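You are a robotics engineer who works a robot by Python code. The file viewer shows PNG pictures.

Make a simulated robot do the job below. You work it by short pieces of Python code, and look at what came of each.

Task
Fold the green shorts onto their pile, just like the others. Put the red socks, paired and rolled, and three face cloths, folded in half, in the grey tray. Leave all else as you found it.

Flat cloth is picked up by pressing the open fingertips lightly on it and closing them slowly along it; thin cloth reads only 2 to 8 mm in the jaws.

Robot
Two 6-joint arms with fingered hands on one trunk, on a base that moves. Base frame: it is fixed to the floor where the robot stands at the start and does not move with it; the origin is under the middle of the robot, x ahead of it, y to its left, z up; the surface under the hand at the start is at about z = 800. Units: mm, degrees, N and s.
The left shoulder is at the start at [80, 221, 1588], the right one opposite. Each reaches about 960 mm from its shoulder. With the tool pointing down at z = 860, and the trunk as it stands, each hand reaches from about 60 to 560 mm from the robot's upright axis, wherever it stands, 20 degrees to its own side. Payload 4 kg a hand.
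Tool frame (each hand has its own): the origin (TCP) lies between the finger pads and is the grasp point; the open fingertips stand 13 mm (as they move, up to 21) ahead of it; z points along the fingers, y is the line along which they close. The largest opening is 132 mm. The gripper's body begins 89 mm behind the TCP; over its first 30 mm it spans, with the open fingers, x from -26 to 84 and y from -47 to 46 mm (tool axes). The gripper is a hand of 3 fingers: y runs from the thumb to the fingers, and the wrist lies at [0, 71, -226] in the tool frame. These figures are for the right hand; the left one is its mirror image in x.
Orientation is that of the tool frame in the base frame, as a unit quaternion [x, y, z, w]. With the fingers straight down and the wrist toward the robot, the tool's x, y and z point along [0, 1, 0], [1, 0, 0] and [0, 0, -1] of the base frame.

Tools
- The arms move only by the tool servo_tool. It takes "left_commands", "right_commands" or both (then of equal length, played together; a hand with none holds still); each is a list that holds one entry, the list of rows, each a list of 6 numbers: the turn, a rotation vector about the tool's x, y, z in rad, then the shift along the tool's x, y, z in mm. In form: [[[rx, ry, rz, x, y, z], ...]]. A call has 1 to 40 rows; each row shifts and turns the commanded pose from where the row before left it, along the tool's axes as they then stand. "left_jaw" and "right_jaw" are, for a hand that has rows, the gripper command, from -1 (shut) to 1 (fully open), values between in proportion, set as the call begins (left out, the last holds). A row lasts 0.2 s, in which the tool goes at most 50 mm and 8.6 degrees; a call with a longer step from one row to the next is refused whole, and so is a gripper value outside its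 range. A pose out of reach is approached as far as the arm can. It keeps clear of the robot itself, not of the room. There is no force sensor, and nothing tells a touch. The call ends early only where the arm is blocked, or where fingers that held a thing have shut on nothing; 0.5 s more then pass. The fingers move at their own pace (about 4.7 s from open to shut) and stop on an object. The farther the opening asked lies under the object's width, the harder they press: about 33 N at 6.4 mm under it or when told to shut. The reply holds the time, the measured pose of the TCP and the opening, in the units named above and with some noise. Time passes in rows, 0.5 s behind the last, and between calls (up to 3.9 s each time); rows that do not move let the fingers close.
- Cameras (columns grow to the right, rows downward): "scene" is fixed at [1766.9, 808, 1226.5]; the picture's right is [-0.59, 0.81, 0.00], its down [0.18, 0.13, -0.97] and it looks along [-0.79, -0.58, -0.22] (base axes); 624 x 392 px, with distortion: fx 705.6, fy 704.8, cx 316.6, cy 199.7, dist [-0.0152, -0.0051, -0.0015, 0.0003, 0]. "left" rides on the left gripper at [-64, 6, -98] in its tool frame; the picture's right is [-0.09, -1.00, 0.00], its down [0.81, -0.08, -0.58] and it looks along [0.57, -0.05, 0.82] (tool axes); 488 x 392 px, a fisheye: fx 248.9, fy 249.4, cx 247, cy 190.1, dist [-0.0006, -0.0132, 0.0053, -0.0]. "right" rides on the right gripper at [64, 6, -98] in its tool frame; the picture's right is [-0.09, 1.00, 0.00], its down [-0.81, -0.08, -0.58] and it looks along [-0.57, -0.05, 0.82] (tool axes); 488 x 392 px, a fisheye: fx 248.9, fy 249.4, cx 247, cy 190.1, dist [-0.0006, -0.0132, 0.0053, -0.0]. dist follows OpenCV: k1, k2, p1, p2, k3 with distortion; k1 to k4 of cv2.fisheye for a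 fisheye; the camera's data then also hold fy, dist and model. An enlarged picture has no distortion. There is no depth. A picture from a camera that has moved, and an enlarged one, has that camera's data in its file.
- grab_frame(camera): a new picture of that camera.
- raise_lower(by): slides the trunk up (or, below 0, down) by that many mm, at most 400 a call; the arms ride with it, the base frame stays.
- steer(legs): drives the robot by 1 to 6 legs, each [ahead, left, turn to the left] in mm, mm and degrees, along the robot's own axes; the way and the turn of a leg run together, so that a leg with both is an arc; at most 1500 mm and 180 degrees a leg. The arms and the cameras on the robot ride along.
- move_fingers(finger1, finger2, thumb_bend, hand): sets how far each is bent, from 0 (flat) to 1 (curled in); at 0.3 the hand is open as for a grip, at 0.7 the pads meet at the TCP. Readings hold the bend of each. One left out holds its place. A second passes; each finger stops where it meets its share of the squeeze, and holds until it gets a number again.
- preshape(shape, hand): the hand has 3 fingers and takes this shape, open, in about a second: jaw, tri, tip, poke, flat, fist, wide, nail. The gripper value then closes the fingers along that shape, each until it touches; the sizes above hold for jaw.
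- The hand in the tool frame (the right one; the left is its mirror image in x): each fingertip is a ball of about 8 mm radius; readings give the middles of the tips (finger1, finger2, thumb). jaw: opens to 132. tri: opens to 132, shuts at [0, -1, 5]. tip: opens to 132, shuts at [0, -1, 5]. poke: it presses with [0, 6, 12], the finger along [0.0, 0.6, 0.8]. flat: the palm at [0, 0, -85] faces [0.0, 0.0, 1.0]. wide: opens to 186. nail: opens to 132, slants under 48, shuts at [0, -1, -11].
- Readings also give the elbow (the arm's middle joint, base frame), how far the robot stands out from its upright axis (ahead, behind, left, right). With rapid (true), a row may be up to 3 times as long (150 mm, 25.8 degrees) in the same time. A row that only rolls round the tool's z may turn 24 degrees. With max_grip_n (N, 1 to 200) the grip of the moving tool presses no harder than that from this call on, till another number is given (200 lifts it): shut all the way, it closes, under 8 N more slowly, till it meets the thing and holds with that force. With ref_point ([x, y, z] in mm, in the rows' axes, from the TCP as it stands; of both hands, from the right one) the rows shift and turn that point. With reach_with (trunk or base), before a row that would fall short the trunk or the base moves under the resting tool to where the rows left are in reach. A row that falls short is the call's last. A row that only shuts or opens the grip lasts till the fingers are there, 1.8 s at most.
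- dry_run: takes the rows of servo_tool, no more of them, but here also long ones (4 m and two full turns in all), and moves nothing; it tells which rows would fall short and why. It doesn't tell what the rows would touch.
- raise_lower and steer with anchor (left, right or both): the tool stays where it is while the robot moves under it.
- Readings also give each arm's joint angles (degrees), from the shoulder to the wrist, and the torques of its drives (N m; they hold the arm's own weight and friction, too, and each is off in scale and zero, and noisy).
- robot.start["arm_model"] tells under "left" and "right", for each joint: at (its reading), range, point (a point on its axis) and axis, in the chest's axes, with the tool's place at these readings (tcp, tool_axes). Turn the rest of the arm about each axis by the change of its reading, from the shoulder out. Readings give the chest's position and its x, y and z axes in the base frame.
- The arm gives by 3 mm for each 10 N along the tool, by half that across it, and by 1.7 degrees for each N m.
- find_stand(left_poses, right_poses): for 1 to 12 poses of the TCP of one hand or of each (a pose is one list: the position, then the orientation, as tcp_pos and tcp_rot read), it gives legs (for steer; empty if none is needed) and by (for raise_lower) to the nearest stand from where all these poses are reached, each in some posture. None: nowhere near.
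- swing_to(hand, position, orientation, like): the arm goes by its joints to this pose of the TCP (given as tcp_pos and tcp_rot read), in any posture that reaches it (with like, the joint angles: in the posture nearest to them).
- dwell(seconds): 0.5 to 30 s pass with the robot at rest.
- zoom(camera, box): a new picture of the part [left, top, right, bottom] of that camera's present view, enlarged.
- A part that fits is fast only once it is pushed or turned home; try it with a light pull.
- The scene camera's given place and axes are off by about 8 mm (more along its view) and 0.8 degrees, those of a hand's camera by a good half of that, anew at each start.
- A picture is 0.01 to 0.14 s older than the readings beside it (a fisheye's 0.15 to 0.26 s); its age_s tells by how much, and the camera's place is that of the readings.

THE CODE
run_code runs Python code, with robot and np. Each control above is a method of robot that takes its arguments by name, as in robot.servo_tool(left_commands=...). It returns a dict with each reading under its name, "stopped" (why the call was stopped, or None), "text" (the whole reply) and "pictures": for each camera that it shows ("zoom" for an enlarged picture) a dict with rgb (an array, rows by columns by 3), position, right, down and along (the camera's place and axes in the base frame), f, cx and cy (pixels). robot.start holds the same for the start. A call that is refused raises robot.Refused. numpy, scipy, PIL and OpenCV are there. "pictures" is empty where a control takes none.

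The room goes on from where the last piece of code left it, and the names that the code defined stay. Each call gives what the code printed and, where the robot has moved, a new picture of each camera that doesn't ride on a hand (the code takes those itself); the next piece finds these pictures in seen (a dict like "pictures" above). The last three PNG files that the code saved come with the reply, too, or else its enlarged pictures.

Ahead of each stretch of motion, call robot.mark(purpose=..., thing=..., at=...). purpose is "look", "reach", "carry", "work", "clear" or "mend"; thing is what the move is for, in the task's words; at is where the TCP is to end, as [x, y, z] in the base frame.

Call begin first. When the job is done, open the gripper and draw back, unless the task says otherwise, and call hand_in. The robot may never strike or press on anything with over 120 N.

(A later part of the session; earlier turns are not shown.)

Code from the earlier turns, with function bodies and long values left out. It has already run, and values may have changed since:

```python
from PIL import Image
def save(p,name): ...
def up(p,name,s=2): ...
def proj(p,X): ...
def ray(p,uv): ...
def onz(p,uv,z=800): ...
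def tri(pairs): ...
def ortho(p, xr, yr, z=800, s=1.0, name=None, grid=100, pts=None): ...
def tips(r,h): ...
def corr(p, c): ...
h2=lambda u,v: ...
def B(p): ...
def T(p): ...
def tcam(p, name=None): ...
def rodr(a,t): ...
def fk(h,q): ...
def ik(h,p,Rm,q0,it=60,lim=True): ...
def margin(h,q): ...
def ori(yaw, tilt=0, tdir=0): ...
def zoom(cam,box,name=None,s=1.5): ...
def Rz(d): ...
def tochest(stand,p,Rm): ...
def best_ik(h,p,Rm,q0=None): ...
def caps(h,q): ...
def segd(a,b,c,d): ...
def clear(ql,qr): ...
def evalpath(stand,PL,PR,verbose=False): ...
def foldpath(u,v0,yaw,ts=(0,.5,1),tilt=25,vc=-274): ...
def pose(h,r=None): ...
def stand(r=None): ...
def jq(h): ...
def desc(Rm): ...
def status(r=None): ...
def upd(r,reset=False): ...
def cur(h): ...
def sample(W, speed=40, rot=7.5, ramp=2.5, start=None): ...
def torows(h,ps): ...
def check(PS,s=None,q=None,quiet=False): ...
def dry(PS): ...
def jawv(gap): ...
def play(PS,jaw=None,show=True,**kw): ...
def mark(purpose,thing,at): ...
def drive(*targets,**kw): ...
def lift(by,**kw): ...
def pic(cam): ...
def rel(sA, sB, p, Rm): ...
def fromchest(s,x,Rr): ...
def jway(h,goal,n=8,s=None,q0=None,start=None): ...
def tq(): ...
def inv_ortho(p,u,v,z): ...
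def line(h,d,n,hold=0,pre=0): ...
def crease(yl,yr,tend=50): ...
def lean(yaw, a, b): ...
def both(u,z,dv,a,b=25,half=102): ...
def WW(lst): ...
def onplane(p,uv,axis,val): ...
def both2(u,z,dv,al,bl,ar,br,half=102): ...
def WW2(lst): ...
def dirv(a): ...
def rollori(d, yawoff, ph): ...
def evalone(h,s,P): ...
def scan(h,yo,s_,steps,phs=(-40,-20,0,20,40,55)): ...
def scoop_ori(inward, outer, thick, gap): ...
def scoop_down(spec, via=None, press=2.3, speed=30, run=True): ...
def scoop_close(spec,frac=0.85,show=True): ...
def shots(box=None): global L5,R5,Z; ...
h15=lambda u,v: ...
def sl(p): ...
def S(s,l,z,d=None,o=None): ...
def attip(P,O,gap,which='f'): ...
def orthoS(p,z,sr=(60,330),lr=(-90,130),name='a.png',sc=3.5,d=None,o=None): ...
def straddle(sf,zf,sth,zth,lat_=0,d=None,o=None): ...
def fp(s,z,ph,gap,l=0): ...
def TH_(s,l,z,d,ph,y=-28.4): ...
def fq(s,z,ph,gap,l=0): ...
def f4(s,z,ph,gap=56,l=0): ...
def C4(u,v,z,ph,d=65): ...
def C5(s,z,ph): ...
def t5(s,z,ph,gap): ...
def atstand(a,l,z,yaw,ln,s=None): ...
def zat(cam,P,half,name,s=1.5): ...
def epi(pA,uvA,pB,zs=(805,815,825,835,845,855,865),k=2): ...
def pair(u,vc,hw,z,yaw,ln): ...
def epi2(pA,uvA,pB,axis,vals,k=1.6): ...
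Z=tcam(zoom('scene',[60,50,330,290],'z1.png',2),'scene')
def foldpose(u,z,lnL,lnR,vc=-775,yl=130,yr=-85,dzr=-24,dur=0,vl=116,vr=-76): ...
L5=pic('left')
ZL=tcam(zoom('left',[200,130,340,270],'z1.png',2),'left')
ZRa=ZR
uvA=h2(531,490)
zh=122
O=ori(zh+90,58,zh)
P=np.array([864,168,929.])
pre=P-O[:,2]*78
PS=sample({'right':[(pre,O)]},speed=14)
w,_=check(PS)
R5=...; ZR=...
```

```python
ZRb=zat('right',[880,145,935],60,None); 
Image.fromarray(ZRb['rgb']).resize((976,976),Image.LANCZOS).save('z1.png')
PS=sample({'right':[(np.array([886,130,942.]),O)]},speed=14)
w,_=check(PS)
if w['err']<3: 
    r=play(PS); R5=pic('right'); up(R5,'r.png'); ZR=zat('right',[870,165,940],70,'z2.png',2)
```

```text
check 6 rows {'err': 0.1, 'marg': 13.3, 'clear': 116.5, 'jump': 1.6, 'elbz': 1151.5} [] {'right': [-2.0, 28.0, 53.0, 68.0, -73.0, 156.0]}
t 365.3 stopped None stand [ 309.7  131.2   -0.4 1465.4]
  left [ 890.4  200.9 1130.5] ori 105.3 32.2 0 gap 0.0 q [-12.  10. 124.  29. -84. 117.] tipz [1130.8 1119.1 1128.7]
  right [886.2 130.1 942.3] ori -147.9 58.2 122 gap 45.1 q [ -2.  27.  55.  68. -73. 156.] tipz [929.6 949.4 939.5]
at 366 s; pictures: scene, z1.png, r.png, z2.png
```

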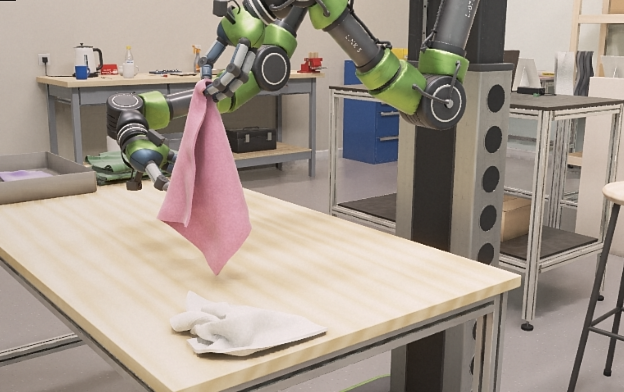

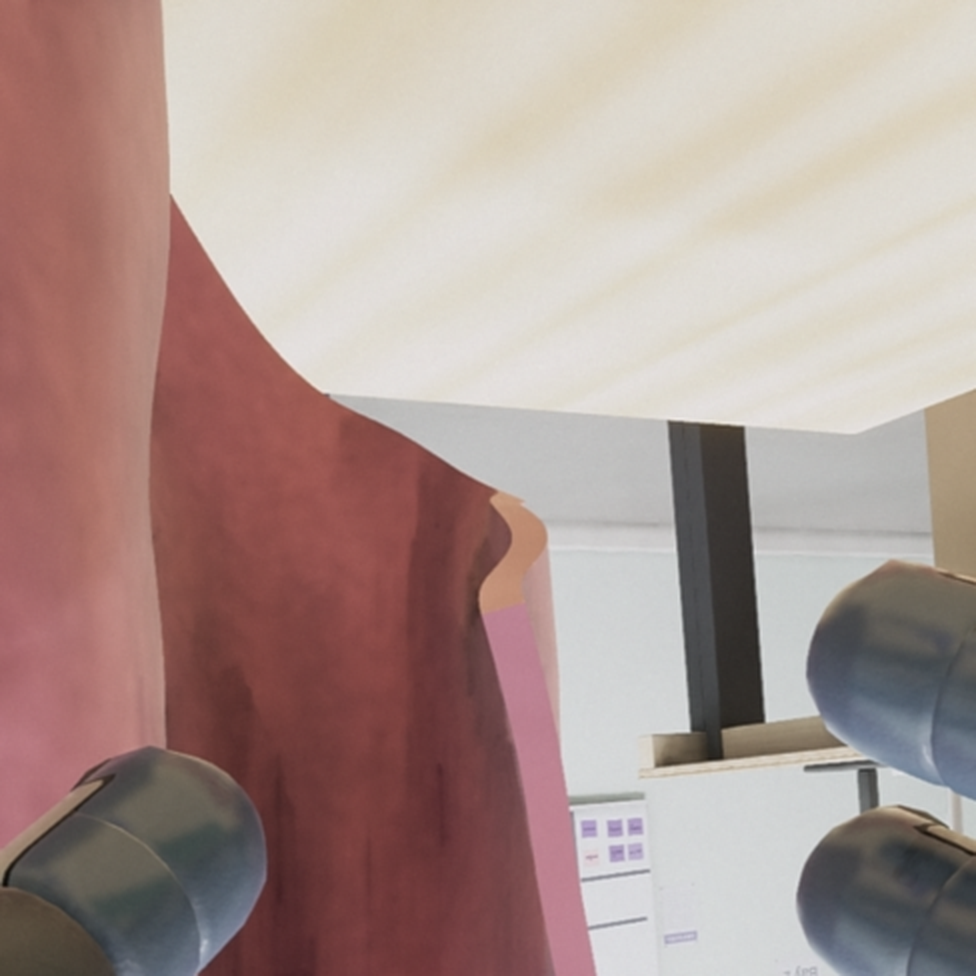

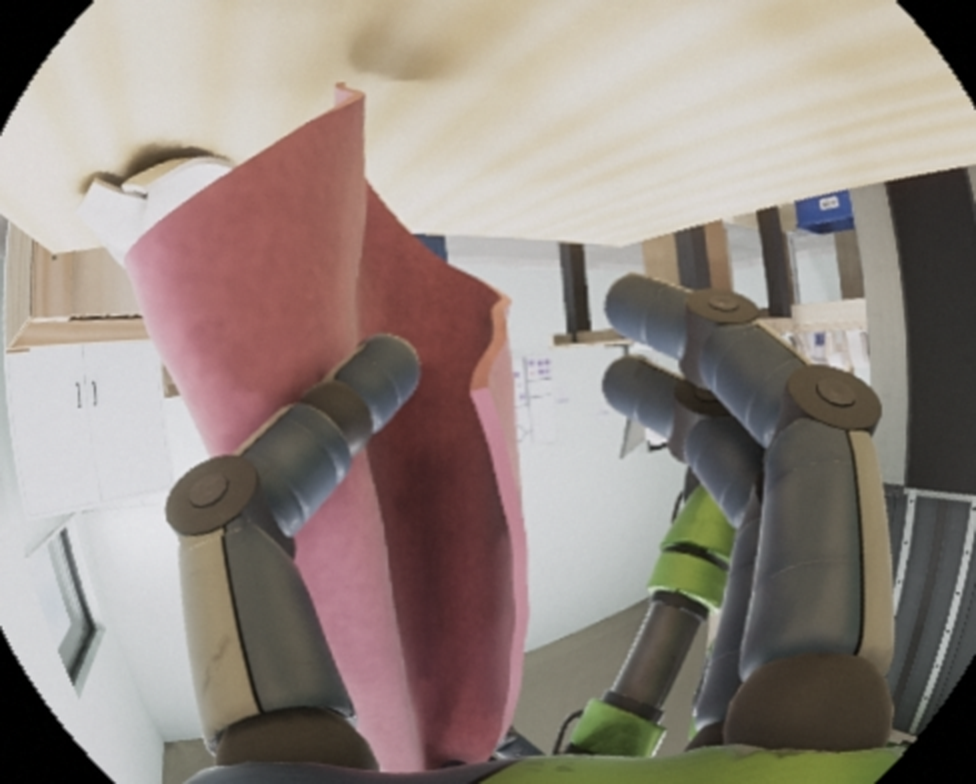

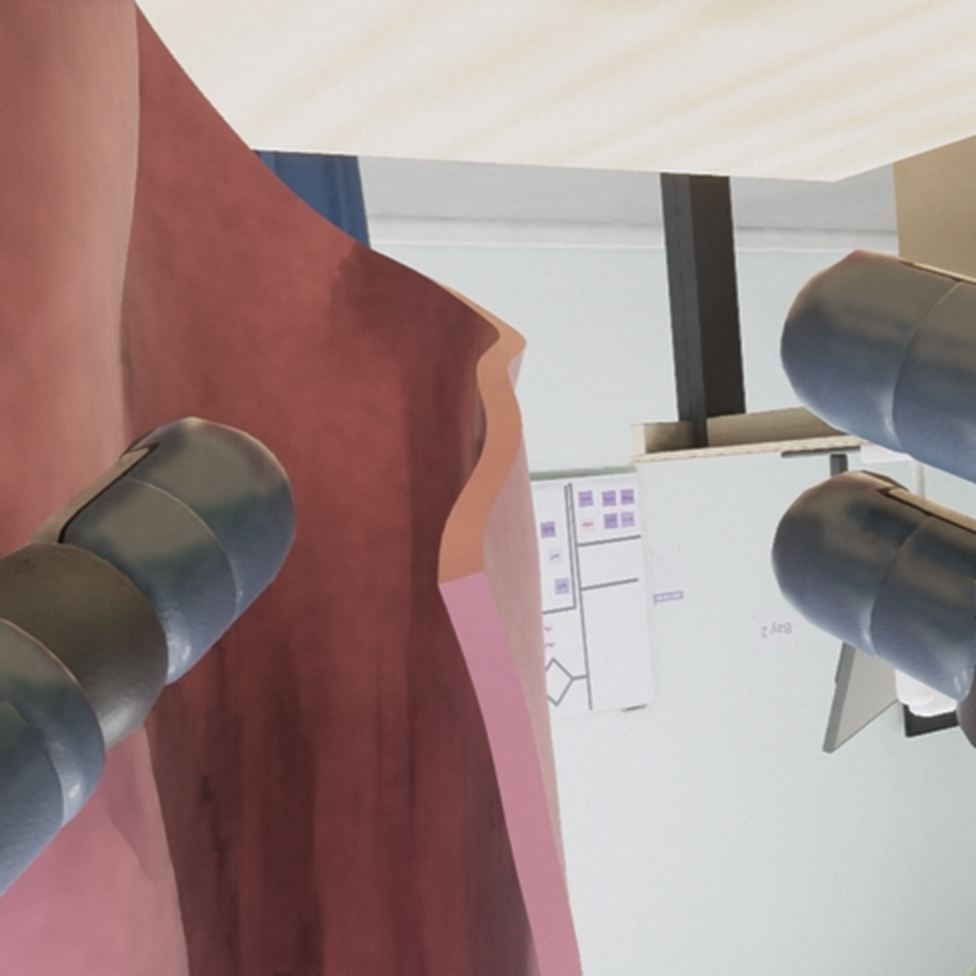

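```python
print('corner',tri([(ZRb,h2(503,608)),(ZR,h2(462,578))]))
print('kink',tri([(ZRb,h2(528,540)),(ZR,h2(503,425))]))
print('kink2',tri([(ZRb,h2(503,498)),(ZR,h2(497,368))]))
print(ZR['f'],ZR['position'],46/2/ZR['f'])
```

```text
corner (array([893.4, 124.6, 946.6]), [2.2, 2.2])
kink (array([865.1, 165.2, 931.5]), [2.0, 2.0])
kink2 (array([857.6, 181. , 922.6]), [0.9, 0.9])
644.7 [947.03759973  25.20482325 937.55393052] 0.03567550798821157
at 366 s; pictures: none, as the robot has not moved
```

```python
PS=sample({'right':[(np.array([876,150,960.]),O)]},speed=12)
PS['right']+=[PS['right'][-1]]*9
r=play(PS,jaw={'right':0},max_grip_n=14); print(r['right_bend'])
R5=pic('right'); up(R5,'r.png')
```

```text
t 368.8 stopped None stand [ 309.7  131.2   -0.4 1465.4]
  left [ 890.3  201.  1130.4] ori 105.3 32.2 0 gap 0.0 q [-12.  10. 124.  29. -84. 117.] tipz [1130.7 1119.  1128.6]
  right [875.6 149.9 959.8] ori -147.8 58.1 122 gap 0.0 q [ -5.  24.  62.  66. -73. 162.] tipz [946.7 967.7 957.1]
[0.71, 0.71, 0.7]
at 369 s; pictures: scene, r.png
```

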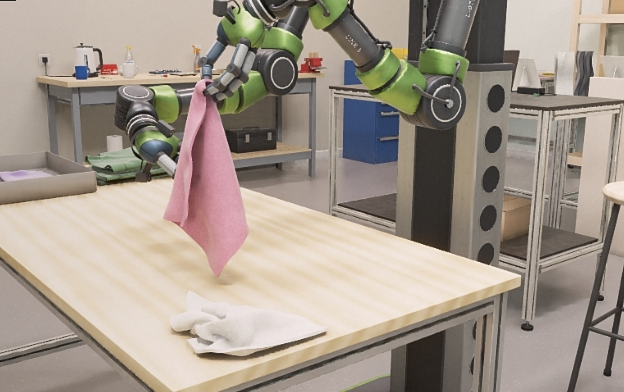

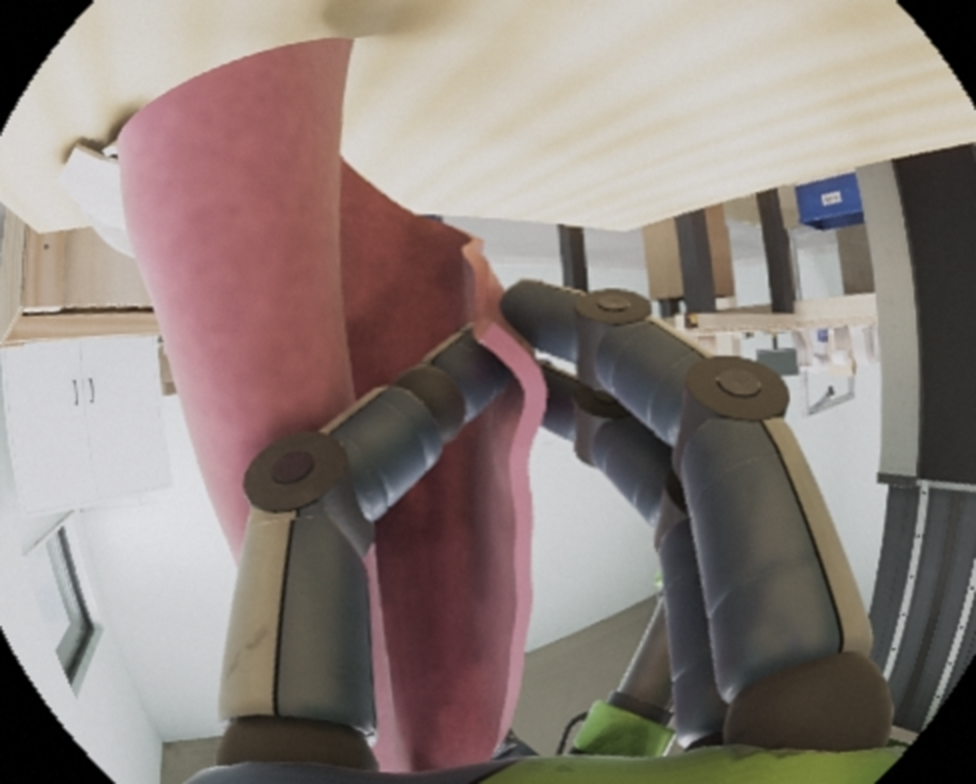

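```python
ZR=zat('right',pose('right')[0],50,'z2.png',2); ZL=zat('left',pose('right')[0],50,'z1.png',1.6)
```

```text
at 373 s; pictures: z2.png, z1.png
```

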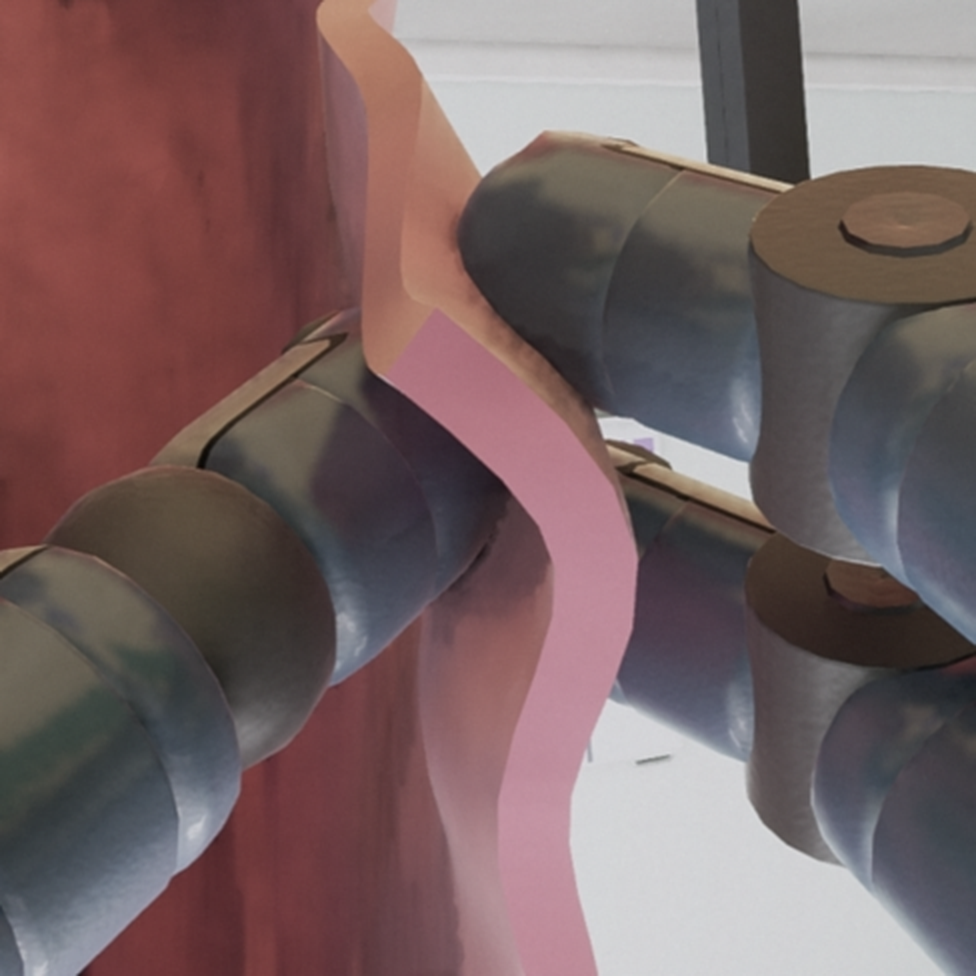

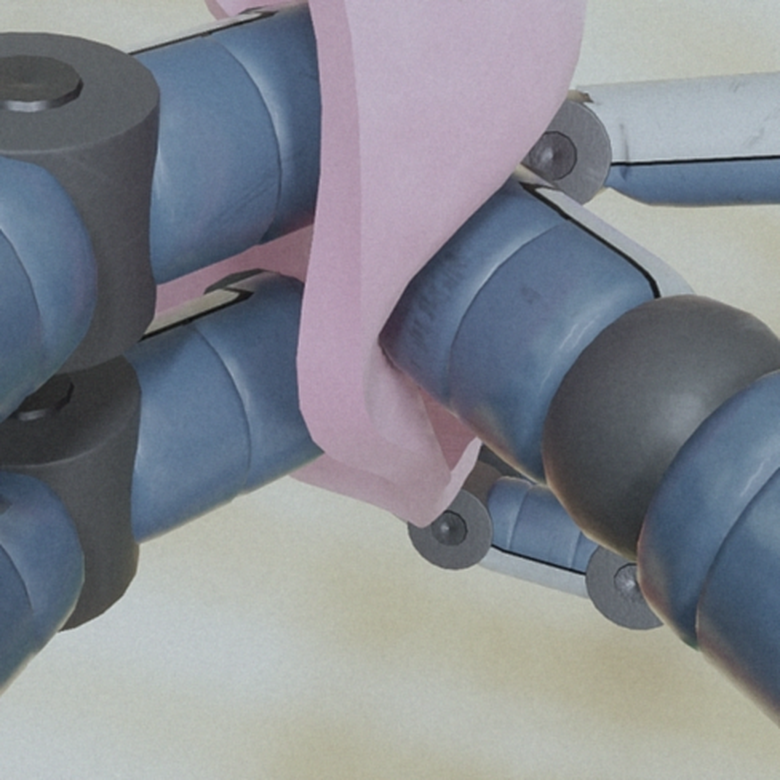

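```python
mark('carry','face cloths',[885,17,1130])
WR=[(np.array([880,90,990.]),lean(-150,-12,42)),(np.array([885,40,1055.]),lean(-148,12,22)),(np.array([885,17,1130.]),lean(-143,32,3))]
pl,Ol=cur('left'); WL=[(pl,ori(y,32,0)) for y in (115,130,143)]
PS=sample({'left':WL,'right':WR},speed=26,rot=6)
w,_=check(PS); d=dry(PS); print([round(np.linalg.norm(p-pl)) for p,_ in PS['right']])
if w['err']<3 and w['clear']>20 and 'every row' in d['text']:
    r=play(PS); print(r['left_bend'],r['right_bend'])
```

```text
check 16 rows {'err': 0.3, 'marg': 10.0, 'clear': 88.6, 'jump': 7.7, 'elbz': 1092.7} [] {'left': [-18.0, 4.0, 127.0, 7.0, -64.0, 155.0], 'right': [-10.0, 2.0, 129.0, 18.0, -64.0, 148.0]}
dry: every row is in reach
left fingertips at the last pose, as now bent (base frame): [[920.0, -30.0, 1126.0], [903.0, -45.0, 1119.0], [918.0, -49.0, 1130.0]]
right fingertips at the last pose, as now bent (base frame): [[860.0, -231.0, 1126.0], [853.0, -209.0, 1119.0], [866.0, -215.0, 1129.0]]
[178, 177, 178, 178, 178, 178, 177, 177, 177, 177, 177, 178, 179, 181, 183, 183]
t 377.2 stopped None stand [ 309.7  131.2   -0.4 1465.4]
  left [ 890.3  200.7 1129.9] ori 142.8 32.0 0 gap 0.0 q [-18.   5. 127.   7. -64. 154.] tipz [1126.9 1119.2 1130.3]
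  right [ 884.7   17.4 1129.7] ori -142.8 32.1 5 gap 0.0 q [-10.   2. 129.  17. -64. 148.] tipz [1125.3 1119.1 1128.6]
[0.71, 0.71, 0.7] [0.71, 0.71, 0.7]
at 377 s; pictures: scene
```

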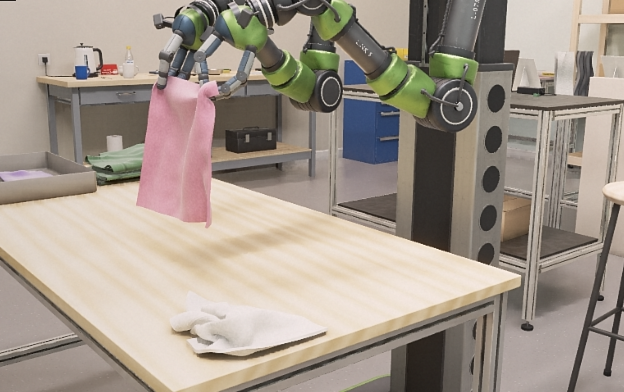

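```python
shots([70,50,340,290])
```

```text
at 379 s; pictures: l.png, r.png, z1.png
```

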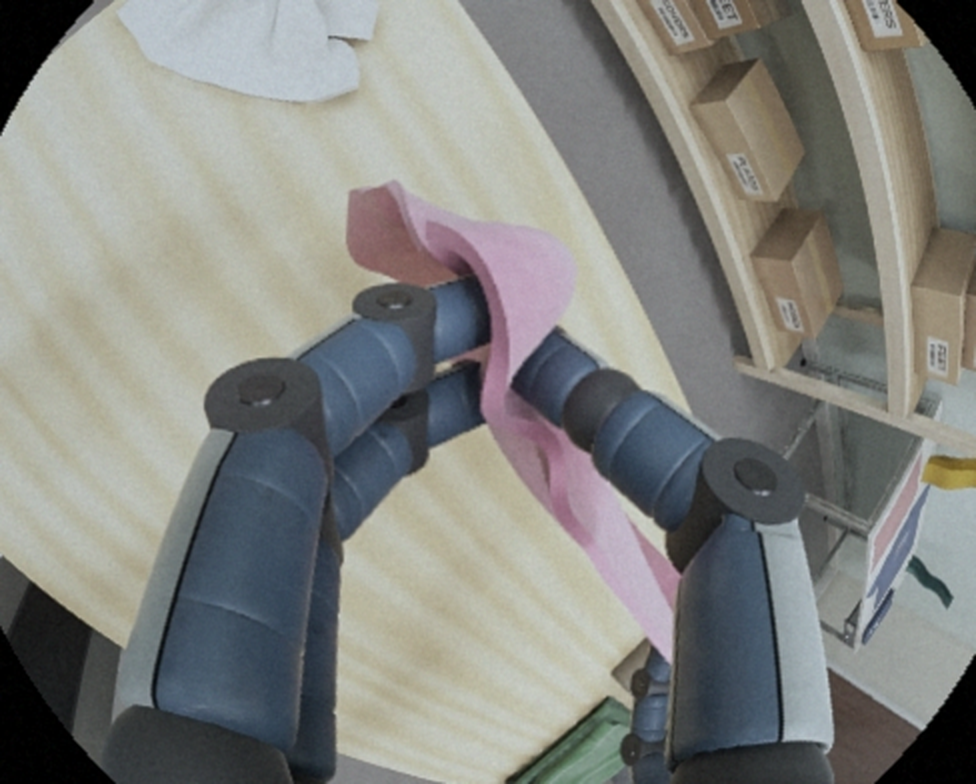

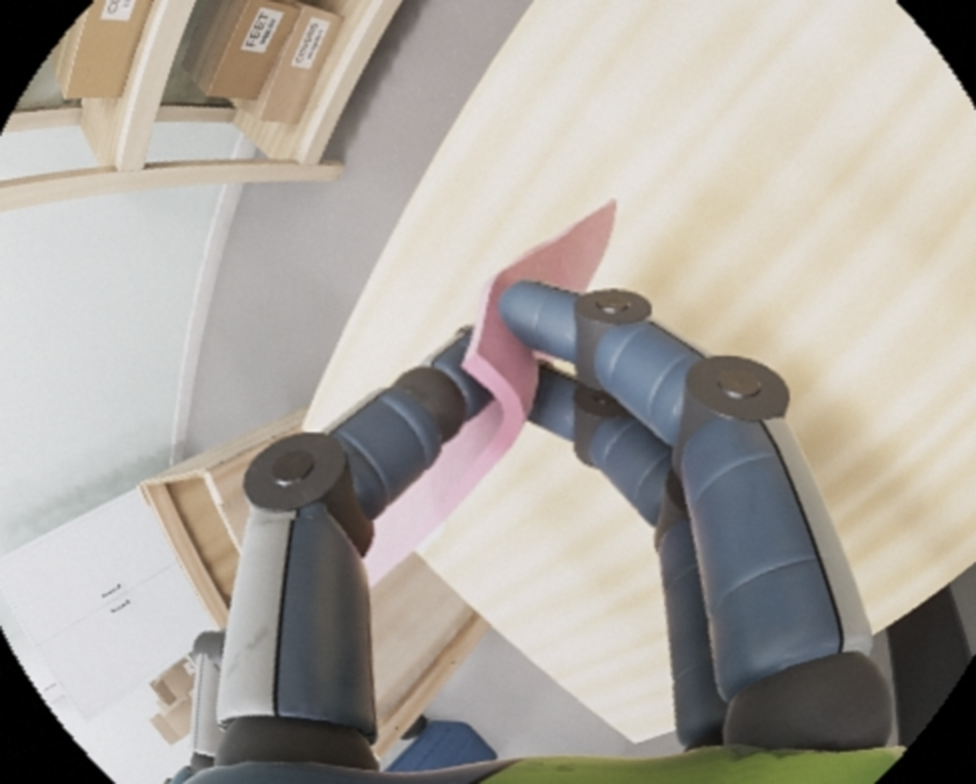

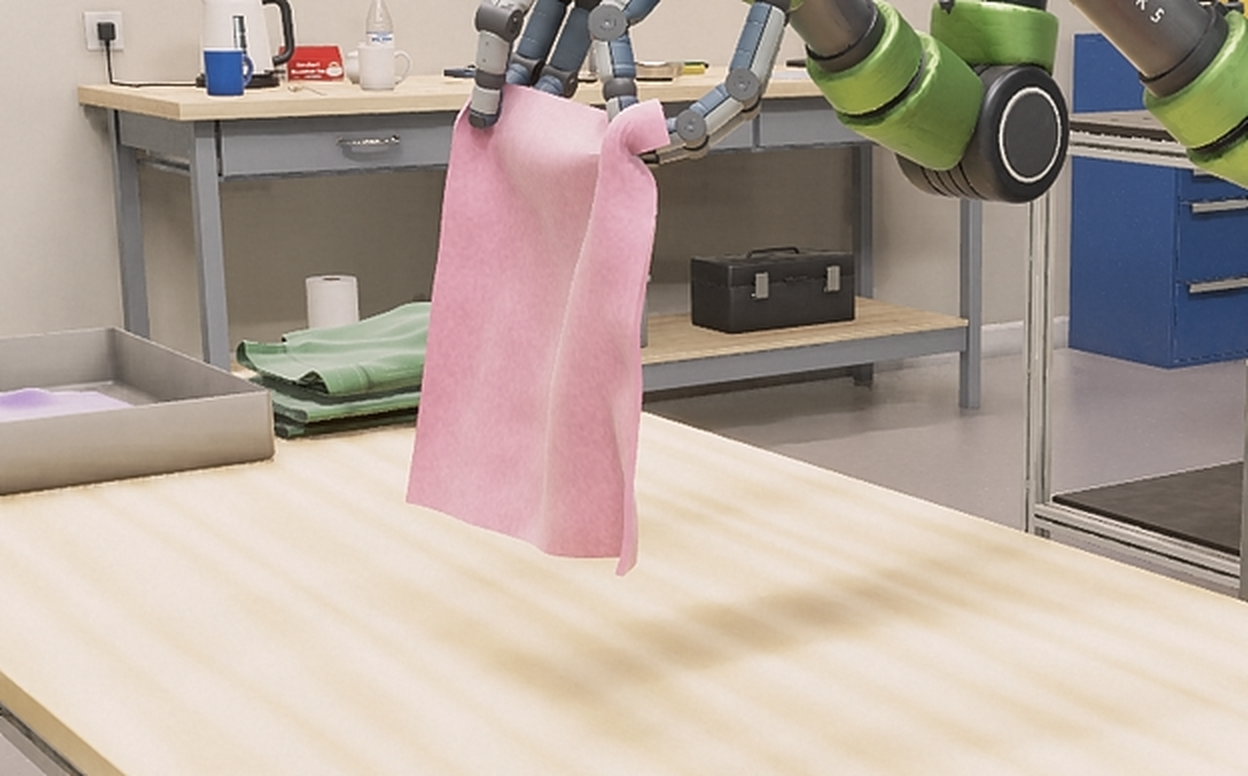

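```python
print('BR',tri([(Z,h2(407,501)),(R5,h2(614,200))]))
print('BL',tri([(Z,h2(620,575)),(L5,h2(352,190))]), tri([(Z,h2(620,575)),(L5,h2(393,181))]))
print('bend',tri([(Z,h2(636,562)),(L5,h2(348,245))]))
ZL=zat('left',[890,220,900],45,'z1.png',1.8); ZS=zat('scene',[890,200,1000],85,'z3.png',2)
```

```text
BR (array([942.4,   0.1, 900.6]), [2.6, 2.6])
BL (array([933.8, 242.1, 907.7]), [0.8, 0.8]) (array([946.1, 238.2, 912.3]), [14.0, 14.0])
bend (array([910.1, 215.6, 905.1]), [1.5, 1.5])
at 383 s; pictures: z1.png, z3.png
```

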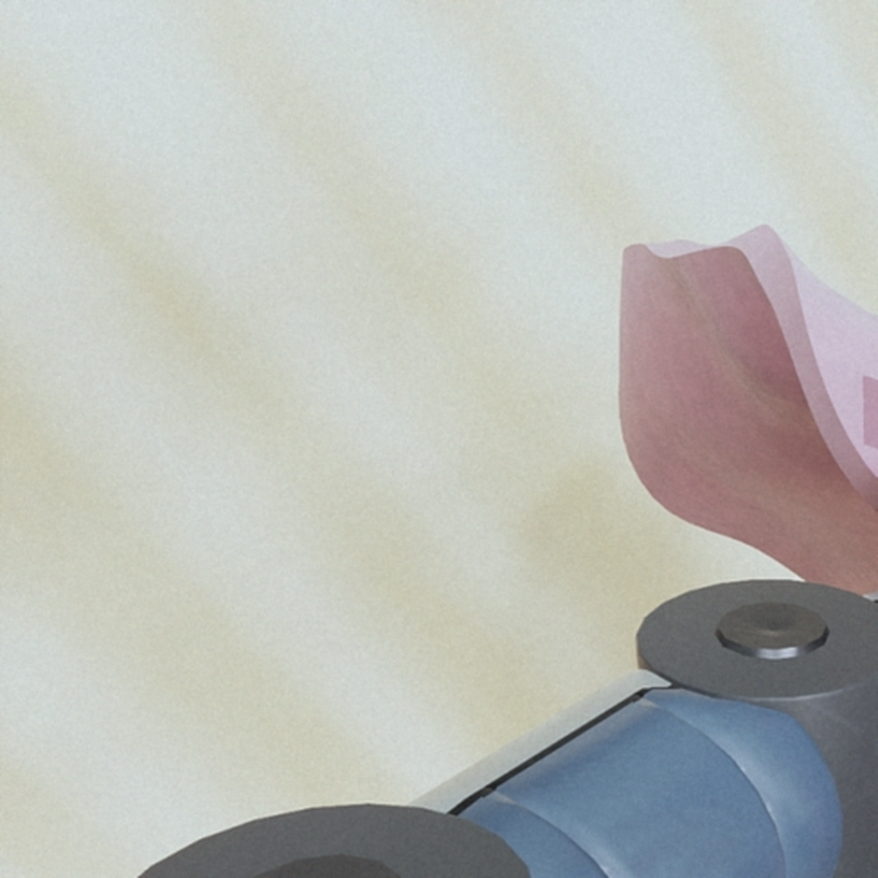

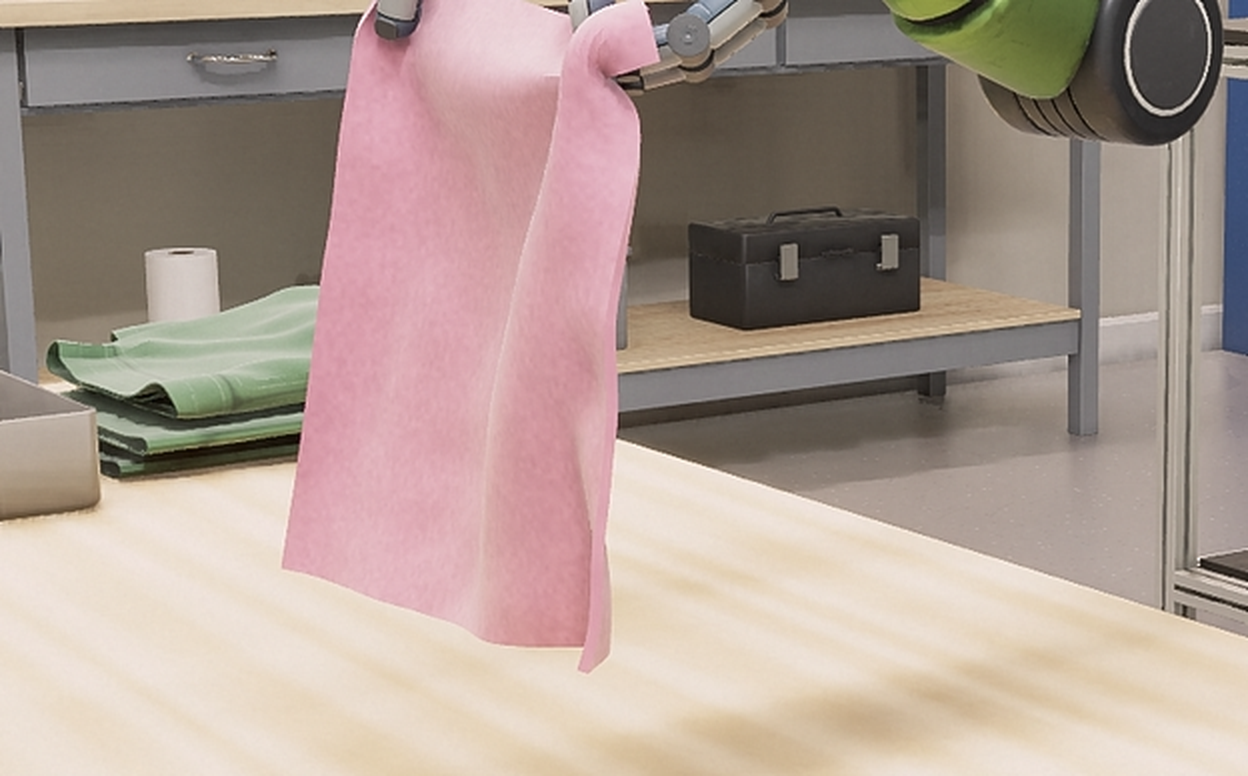

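```python
def fp(u,z,ln,yaw,vl=-693,vr=-876,dzr=4):
    return (np.array([u,vl,z],float),ori(yaw,ln,0)),(np.array([u,vr,z+dzr],float),ori(-yaw,ln,0))
for yaw in (143,135):
  seq=[fp(825,1075,28,yaw),fp(825,1040,26,yaw),fp(960,932,22,yaw),fp(920,880,15,yaw),fp(882,836,8,yaw,dzr=0)]
  for st in [(290,-640,0),(290,-640,-8),(290,-640,-15),(260,-665,0),(260,-665,-8)]:
    print(yaw,st,evalpath((*st,1465),[a for a,b in seq],[b for a,b in seq]))
```

```text
143 (290, -640, 0) [   0.    83.3    9.9 1088.6]
143 (290, -640, -8) [   0.    83.4   15.3 1089.9]
143 (290, -640, -15) [   0.    83.5   18.2 1088.5]
143 (260, -665, 0) [   3.    83.     0.1 1089.1]
143 (260, -665, -8) [   2.3   83.     0.1 1090.7]
135 (290, -640, 0) [   8.1   83.     0.1 1088.6]
135 (290, -640, -8) [   7.1   83.     0.2 1089.8]
135 (290, -640, -15) [   6.6   83.     0.2 1088.3]
135 (260, -665, 0) [  13.9   83.     0.1 1089.6]
135 (260, -665, -8) [  13.3   83.     0.1 1090.9]
at 383 s; pictures: none, as the robot has not moved
```

```python
mark('carry','face cloths',[845,-775,1130])
r=drive((268,-648,0)); print(r['left_bend'],r['right_bend'])
```

```text
t 387.7 stopped None stand [ 271.6 -665.5    0.  1465.4]
  left [ 853.3 -593.9 1129.9] ori 142.9 32.0 0 gap 0.0 q [-18.   4. 127.   7. -64. 154.] tipz [1126.9 1119.2 1130.3]
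  right [ 847.8 -777.4 1129.9] ori -142.8 32.2 5 gap 0.0 q [-10.   2. 129.  17. -64. 148.] tipz [1125.6 1119.3 1128.8]
[0.71, 0.71, 0.7] [0.71, 0.71, 0.7]
at 388 s; pictures: scene
```

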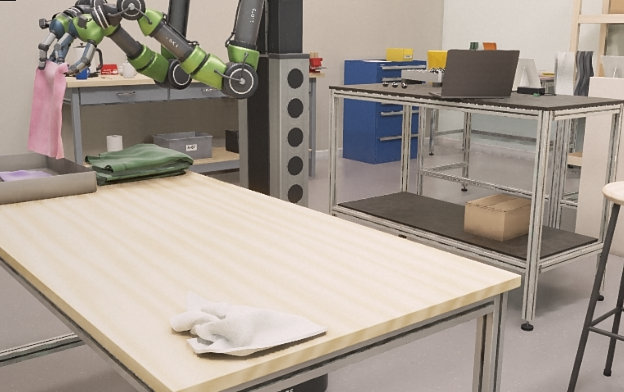

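```python
shots([0,60,190,230])
```

```text
at 389 s; pictures: l.png, r.png, z1.png
```

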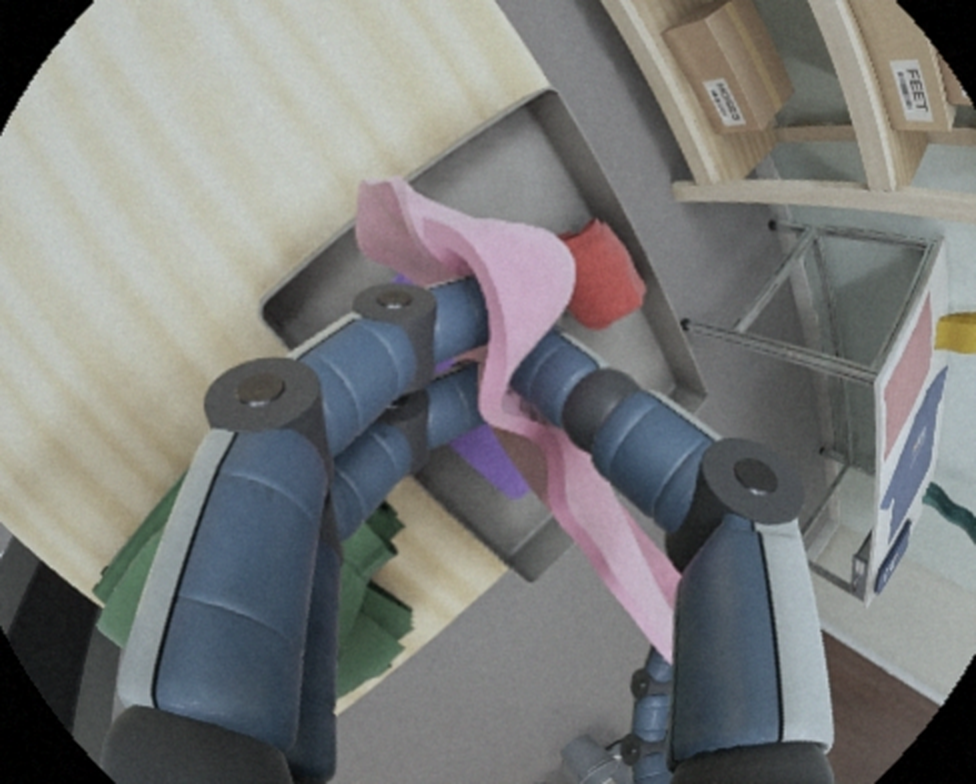

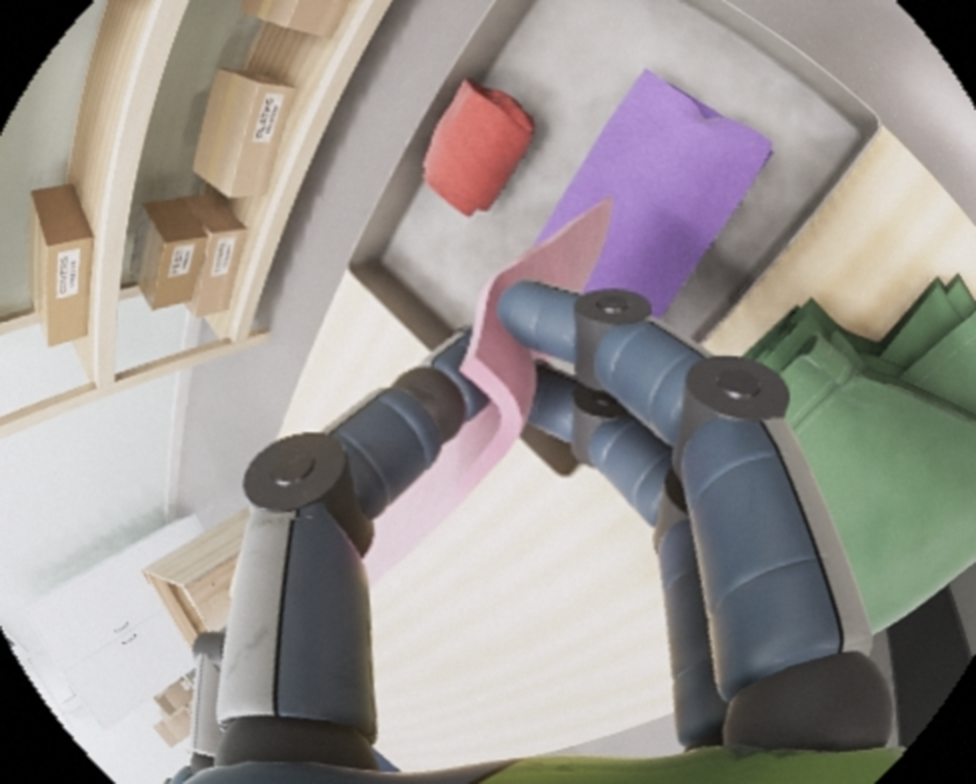

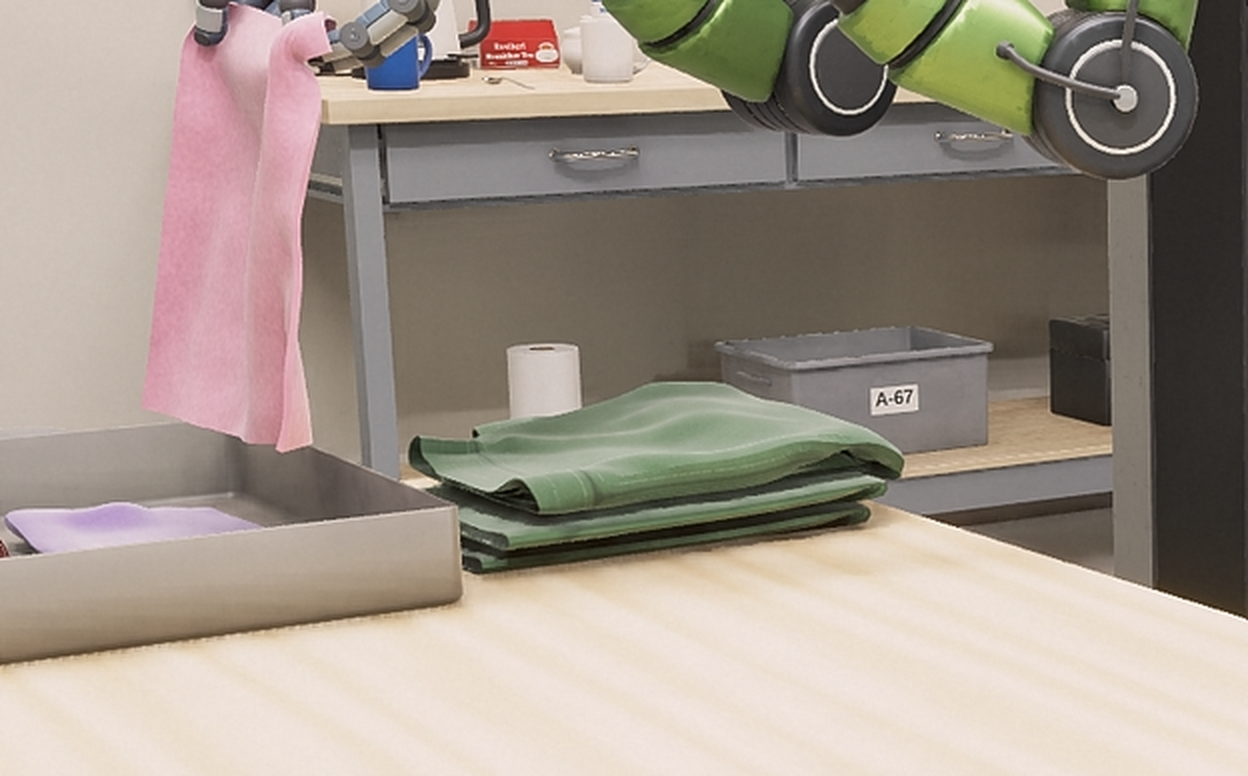

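```python
def fp(u,z,ln,yl=135,yr=-141,vl=-692,vr=-876,dzr=5,dur=0):
    return (np.array([u,vl,z],float),ori(yl,ln,0)),(np.array([u+dur,vr,z+dzr],float),ori(yr,ln,0))
seq=[fp(828,1112,29,vl=-662,vr=-846,dur=-3),fp(816,1090,27),fp(812,1044,25),fp(840,1025,24),fp(955,931,22)]
mark('work','face cloths',seq[-1][0][0])
PS=sample({'left':[a for a,b in seq],'right':[b for a,b in seq]},speed=16)
w,_=check(PS); d=dry(PS)
if w['err']<3 and w['clear']>20 and 'every row' in d['text']:
    r=play(PS); shots([0,110,150,215]); print(r['left_bend'],r['right_bend'])
```

```text
check 25 rows {'err': 0.3, 'marg': 12.1, 'clear': 84.0, 'jump': 4.1, 'elbz': 1089.0} [] {'left': [-23.0, 21.0, 74.0, 13.0, -39.0, 146.0], 'right': [4.0, 14.0, 85.0, 36.0, -51.0, 121.0]}
dry: every row is in reach
left fingertips at the last pose, as now bent (base frame): [[747.0, -911.0, 927.0], [727.0, -923.0, 921.0], [743.0, -929.0, 929.0]]
right fingertips at the last pose, as now bent (base frame): [[691.0, -1112.0, 932.0], [683.0, -1090.0, 926.0], [698.0, -1095.0, 933.0]]
t 394.7 stopped None stand [ 271.6 -665.6    0.  1465.4]
  left [ 954.7 -694.1  930.9] ori 135.1 22.3 1 gap 0.0 q [-23.  20.  76.  13. -39. 146.] tipz [927.6 921.3 929.5]
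  right [ 954.7 -877.6  935.4] ori -140.9 22.0 0 gap 0.0 q [  4.  13.  86.  36. -51. 121.] tipz [930.9 925.8 932.9]
[0.71, 0.71, 0.7] [0.71, 0.71, 0.7]
at 396 s; pictures: scene, l.png, r.png, z1.png
```

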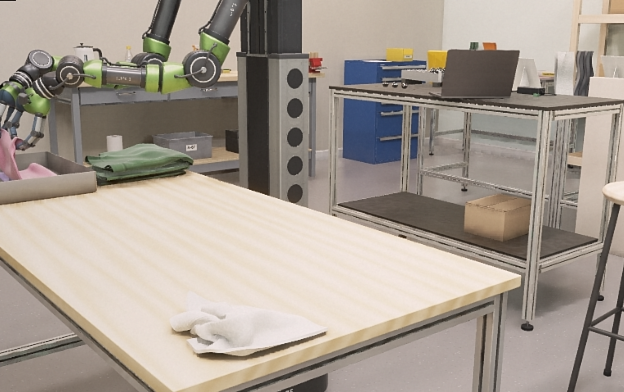

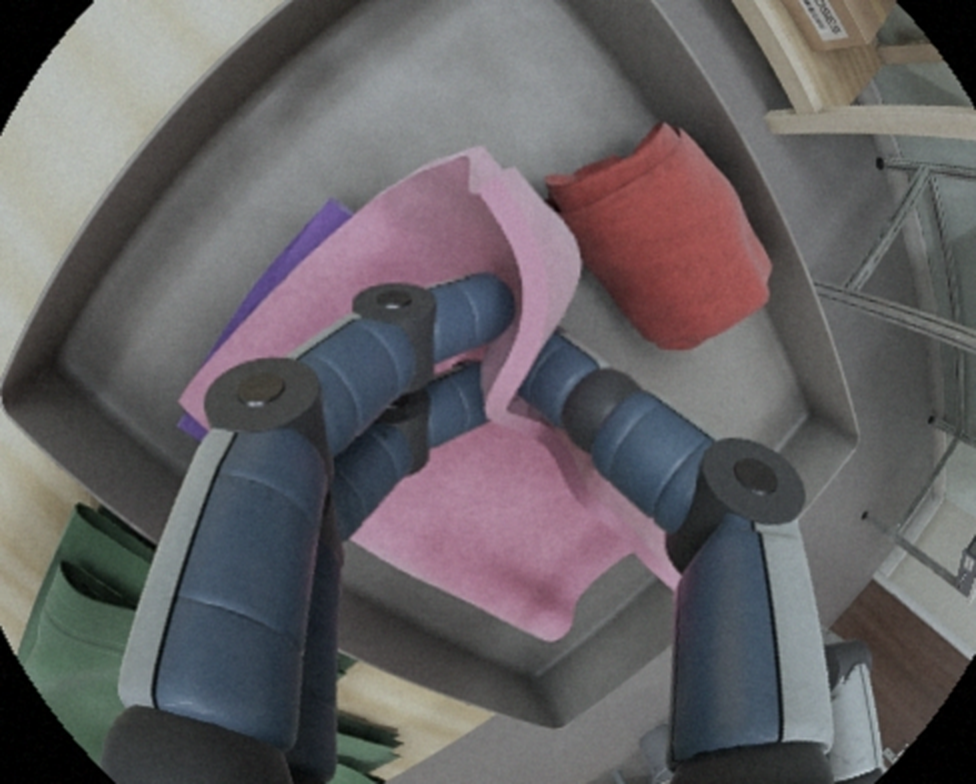

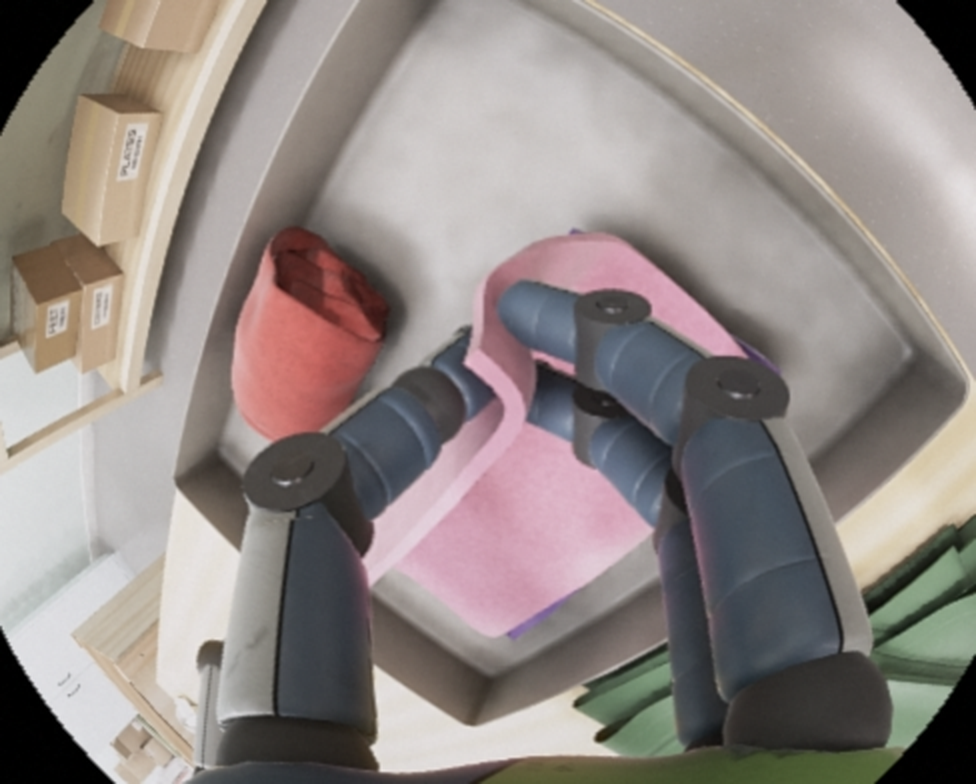

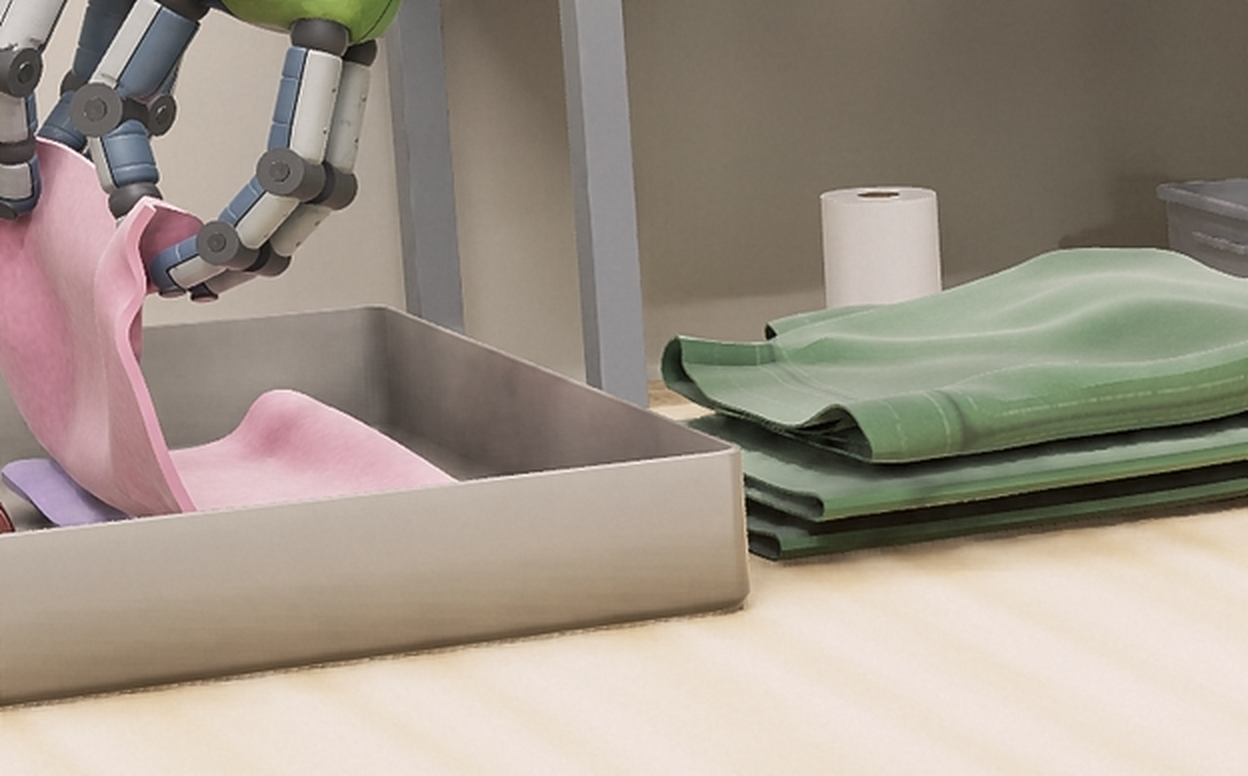

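```python
ortho(L5,(780,1040),(-960,-600),818,2.8,'o.png',grid=25)
ZL=zat('left',[850,-870,825],35,'z1.png',1.8); ZS=zat('scene',[860,-860,830],18,'z3.png',1.6)
ZR=zat('right',[860,-860,820],70,None)
```

```text
at 399 s; pictures: o.png, z1.png, z3.png
```

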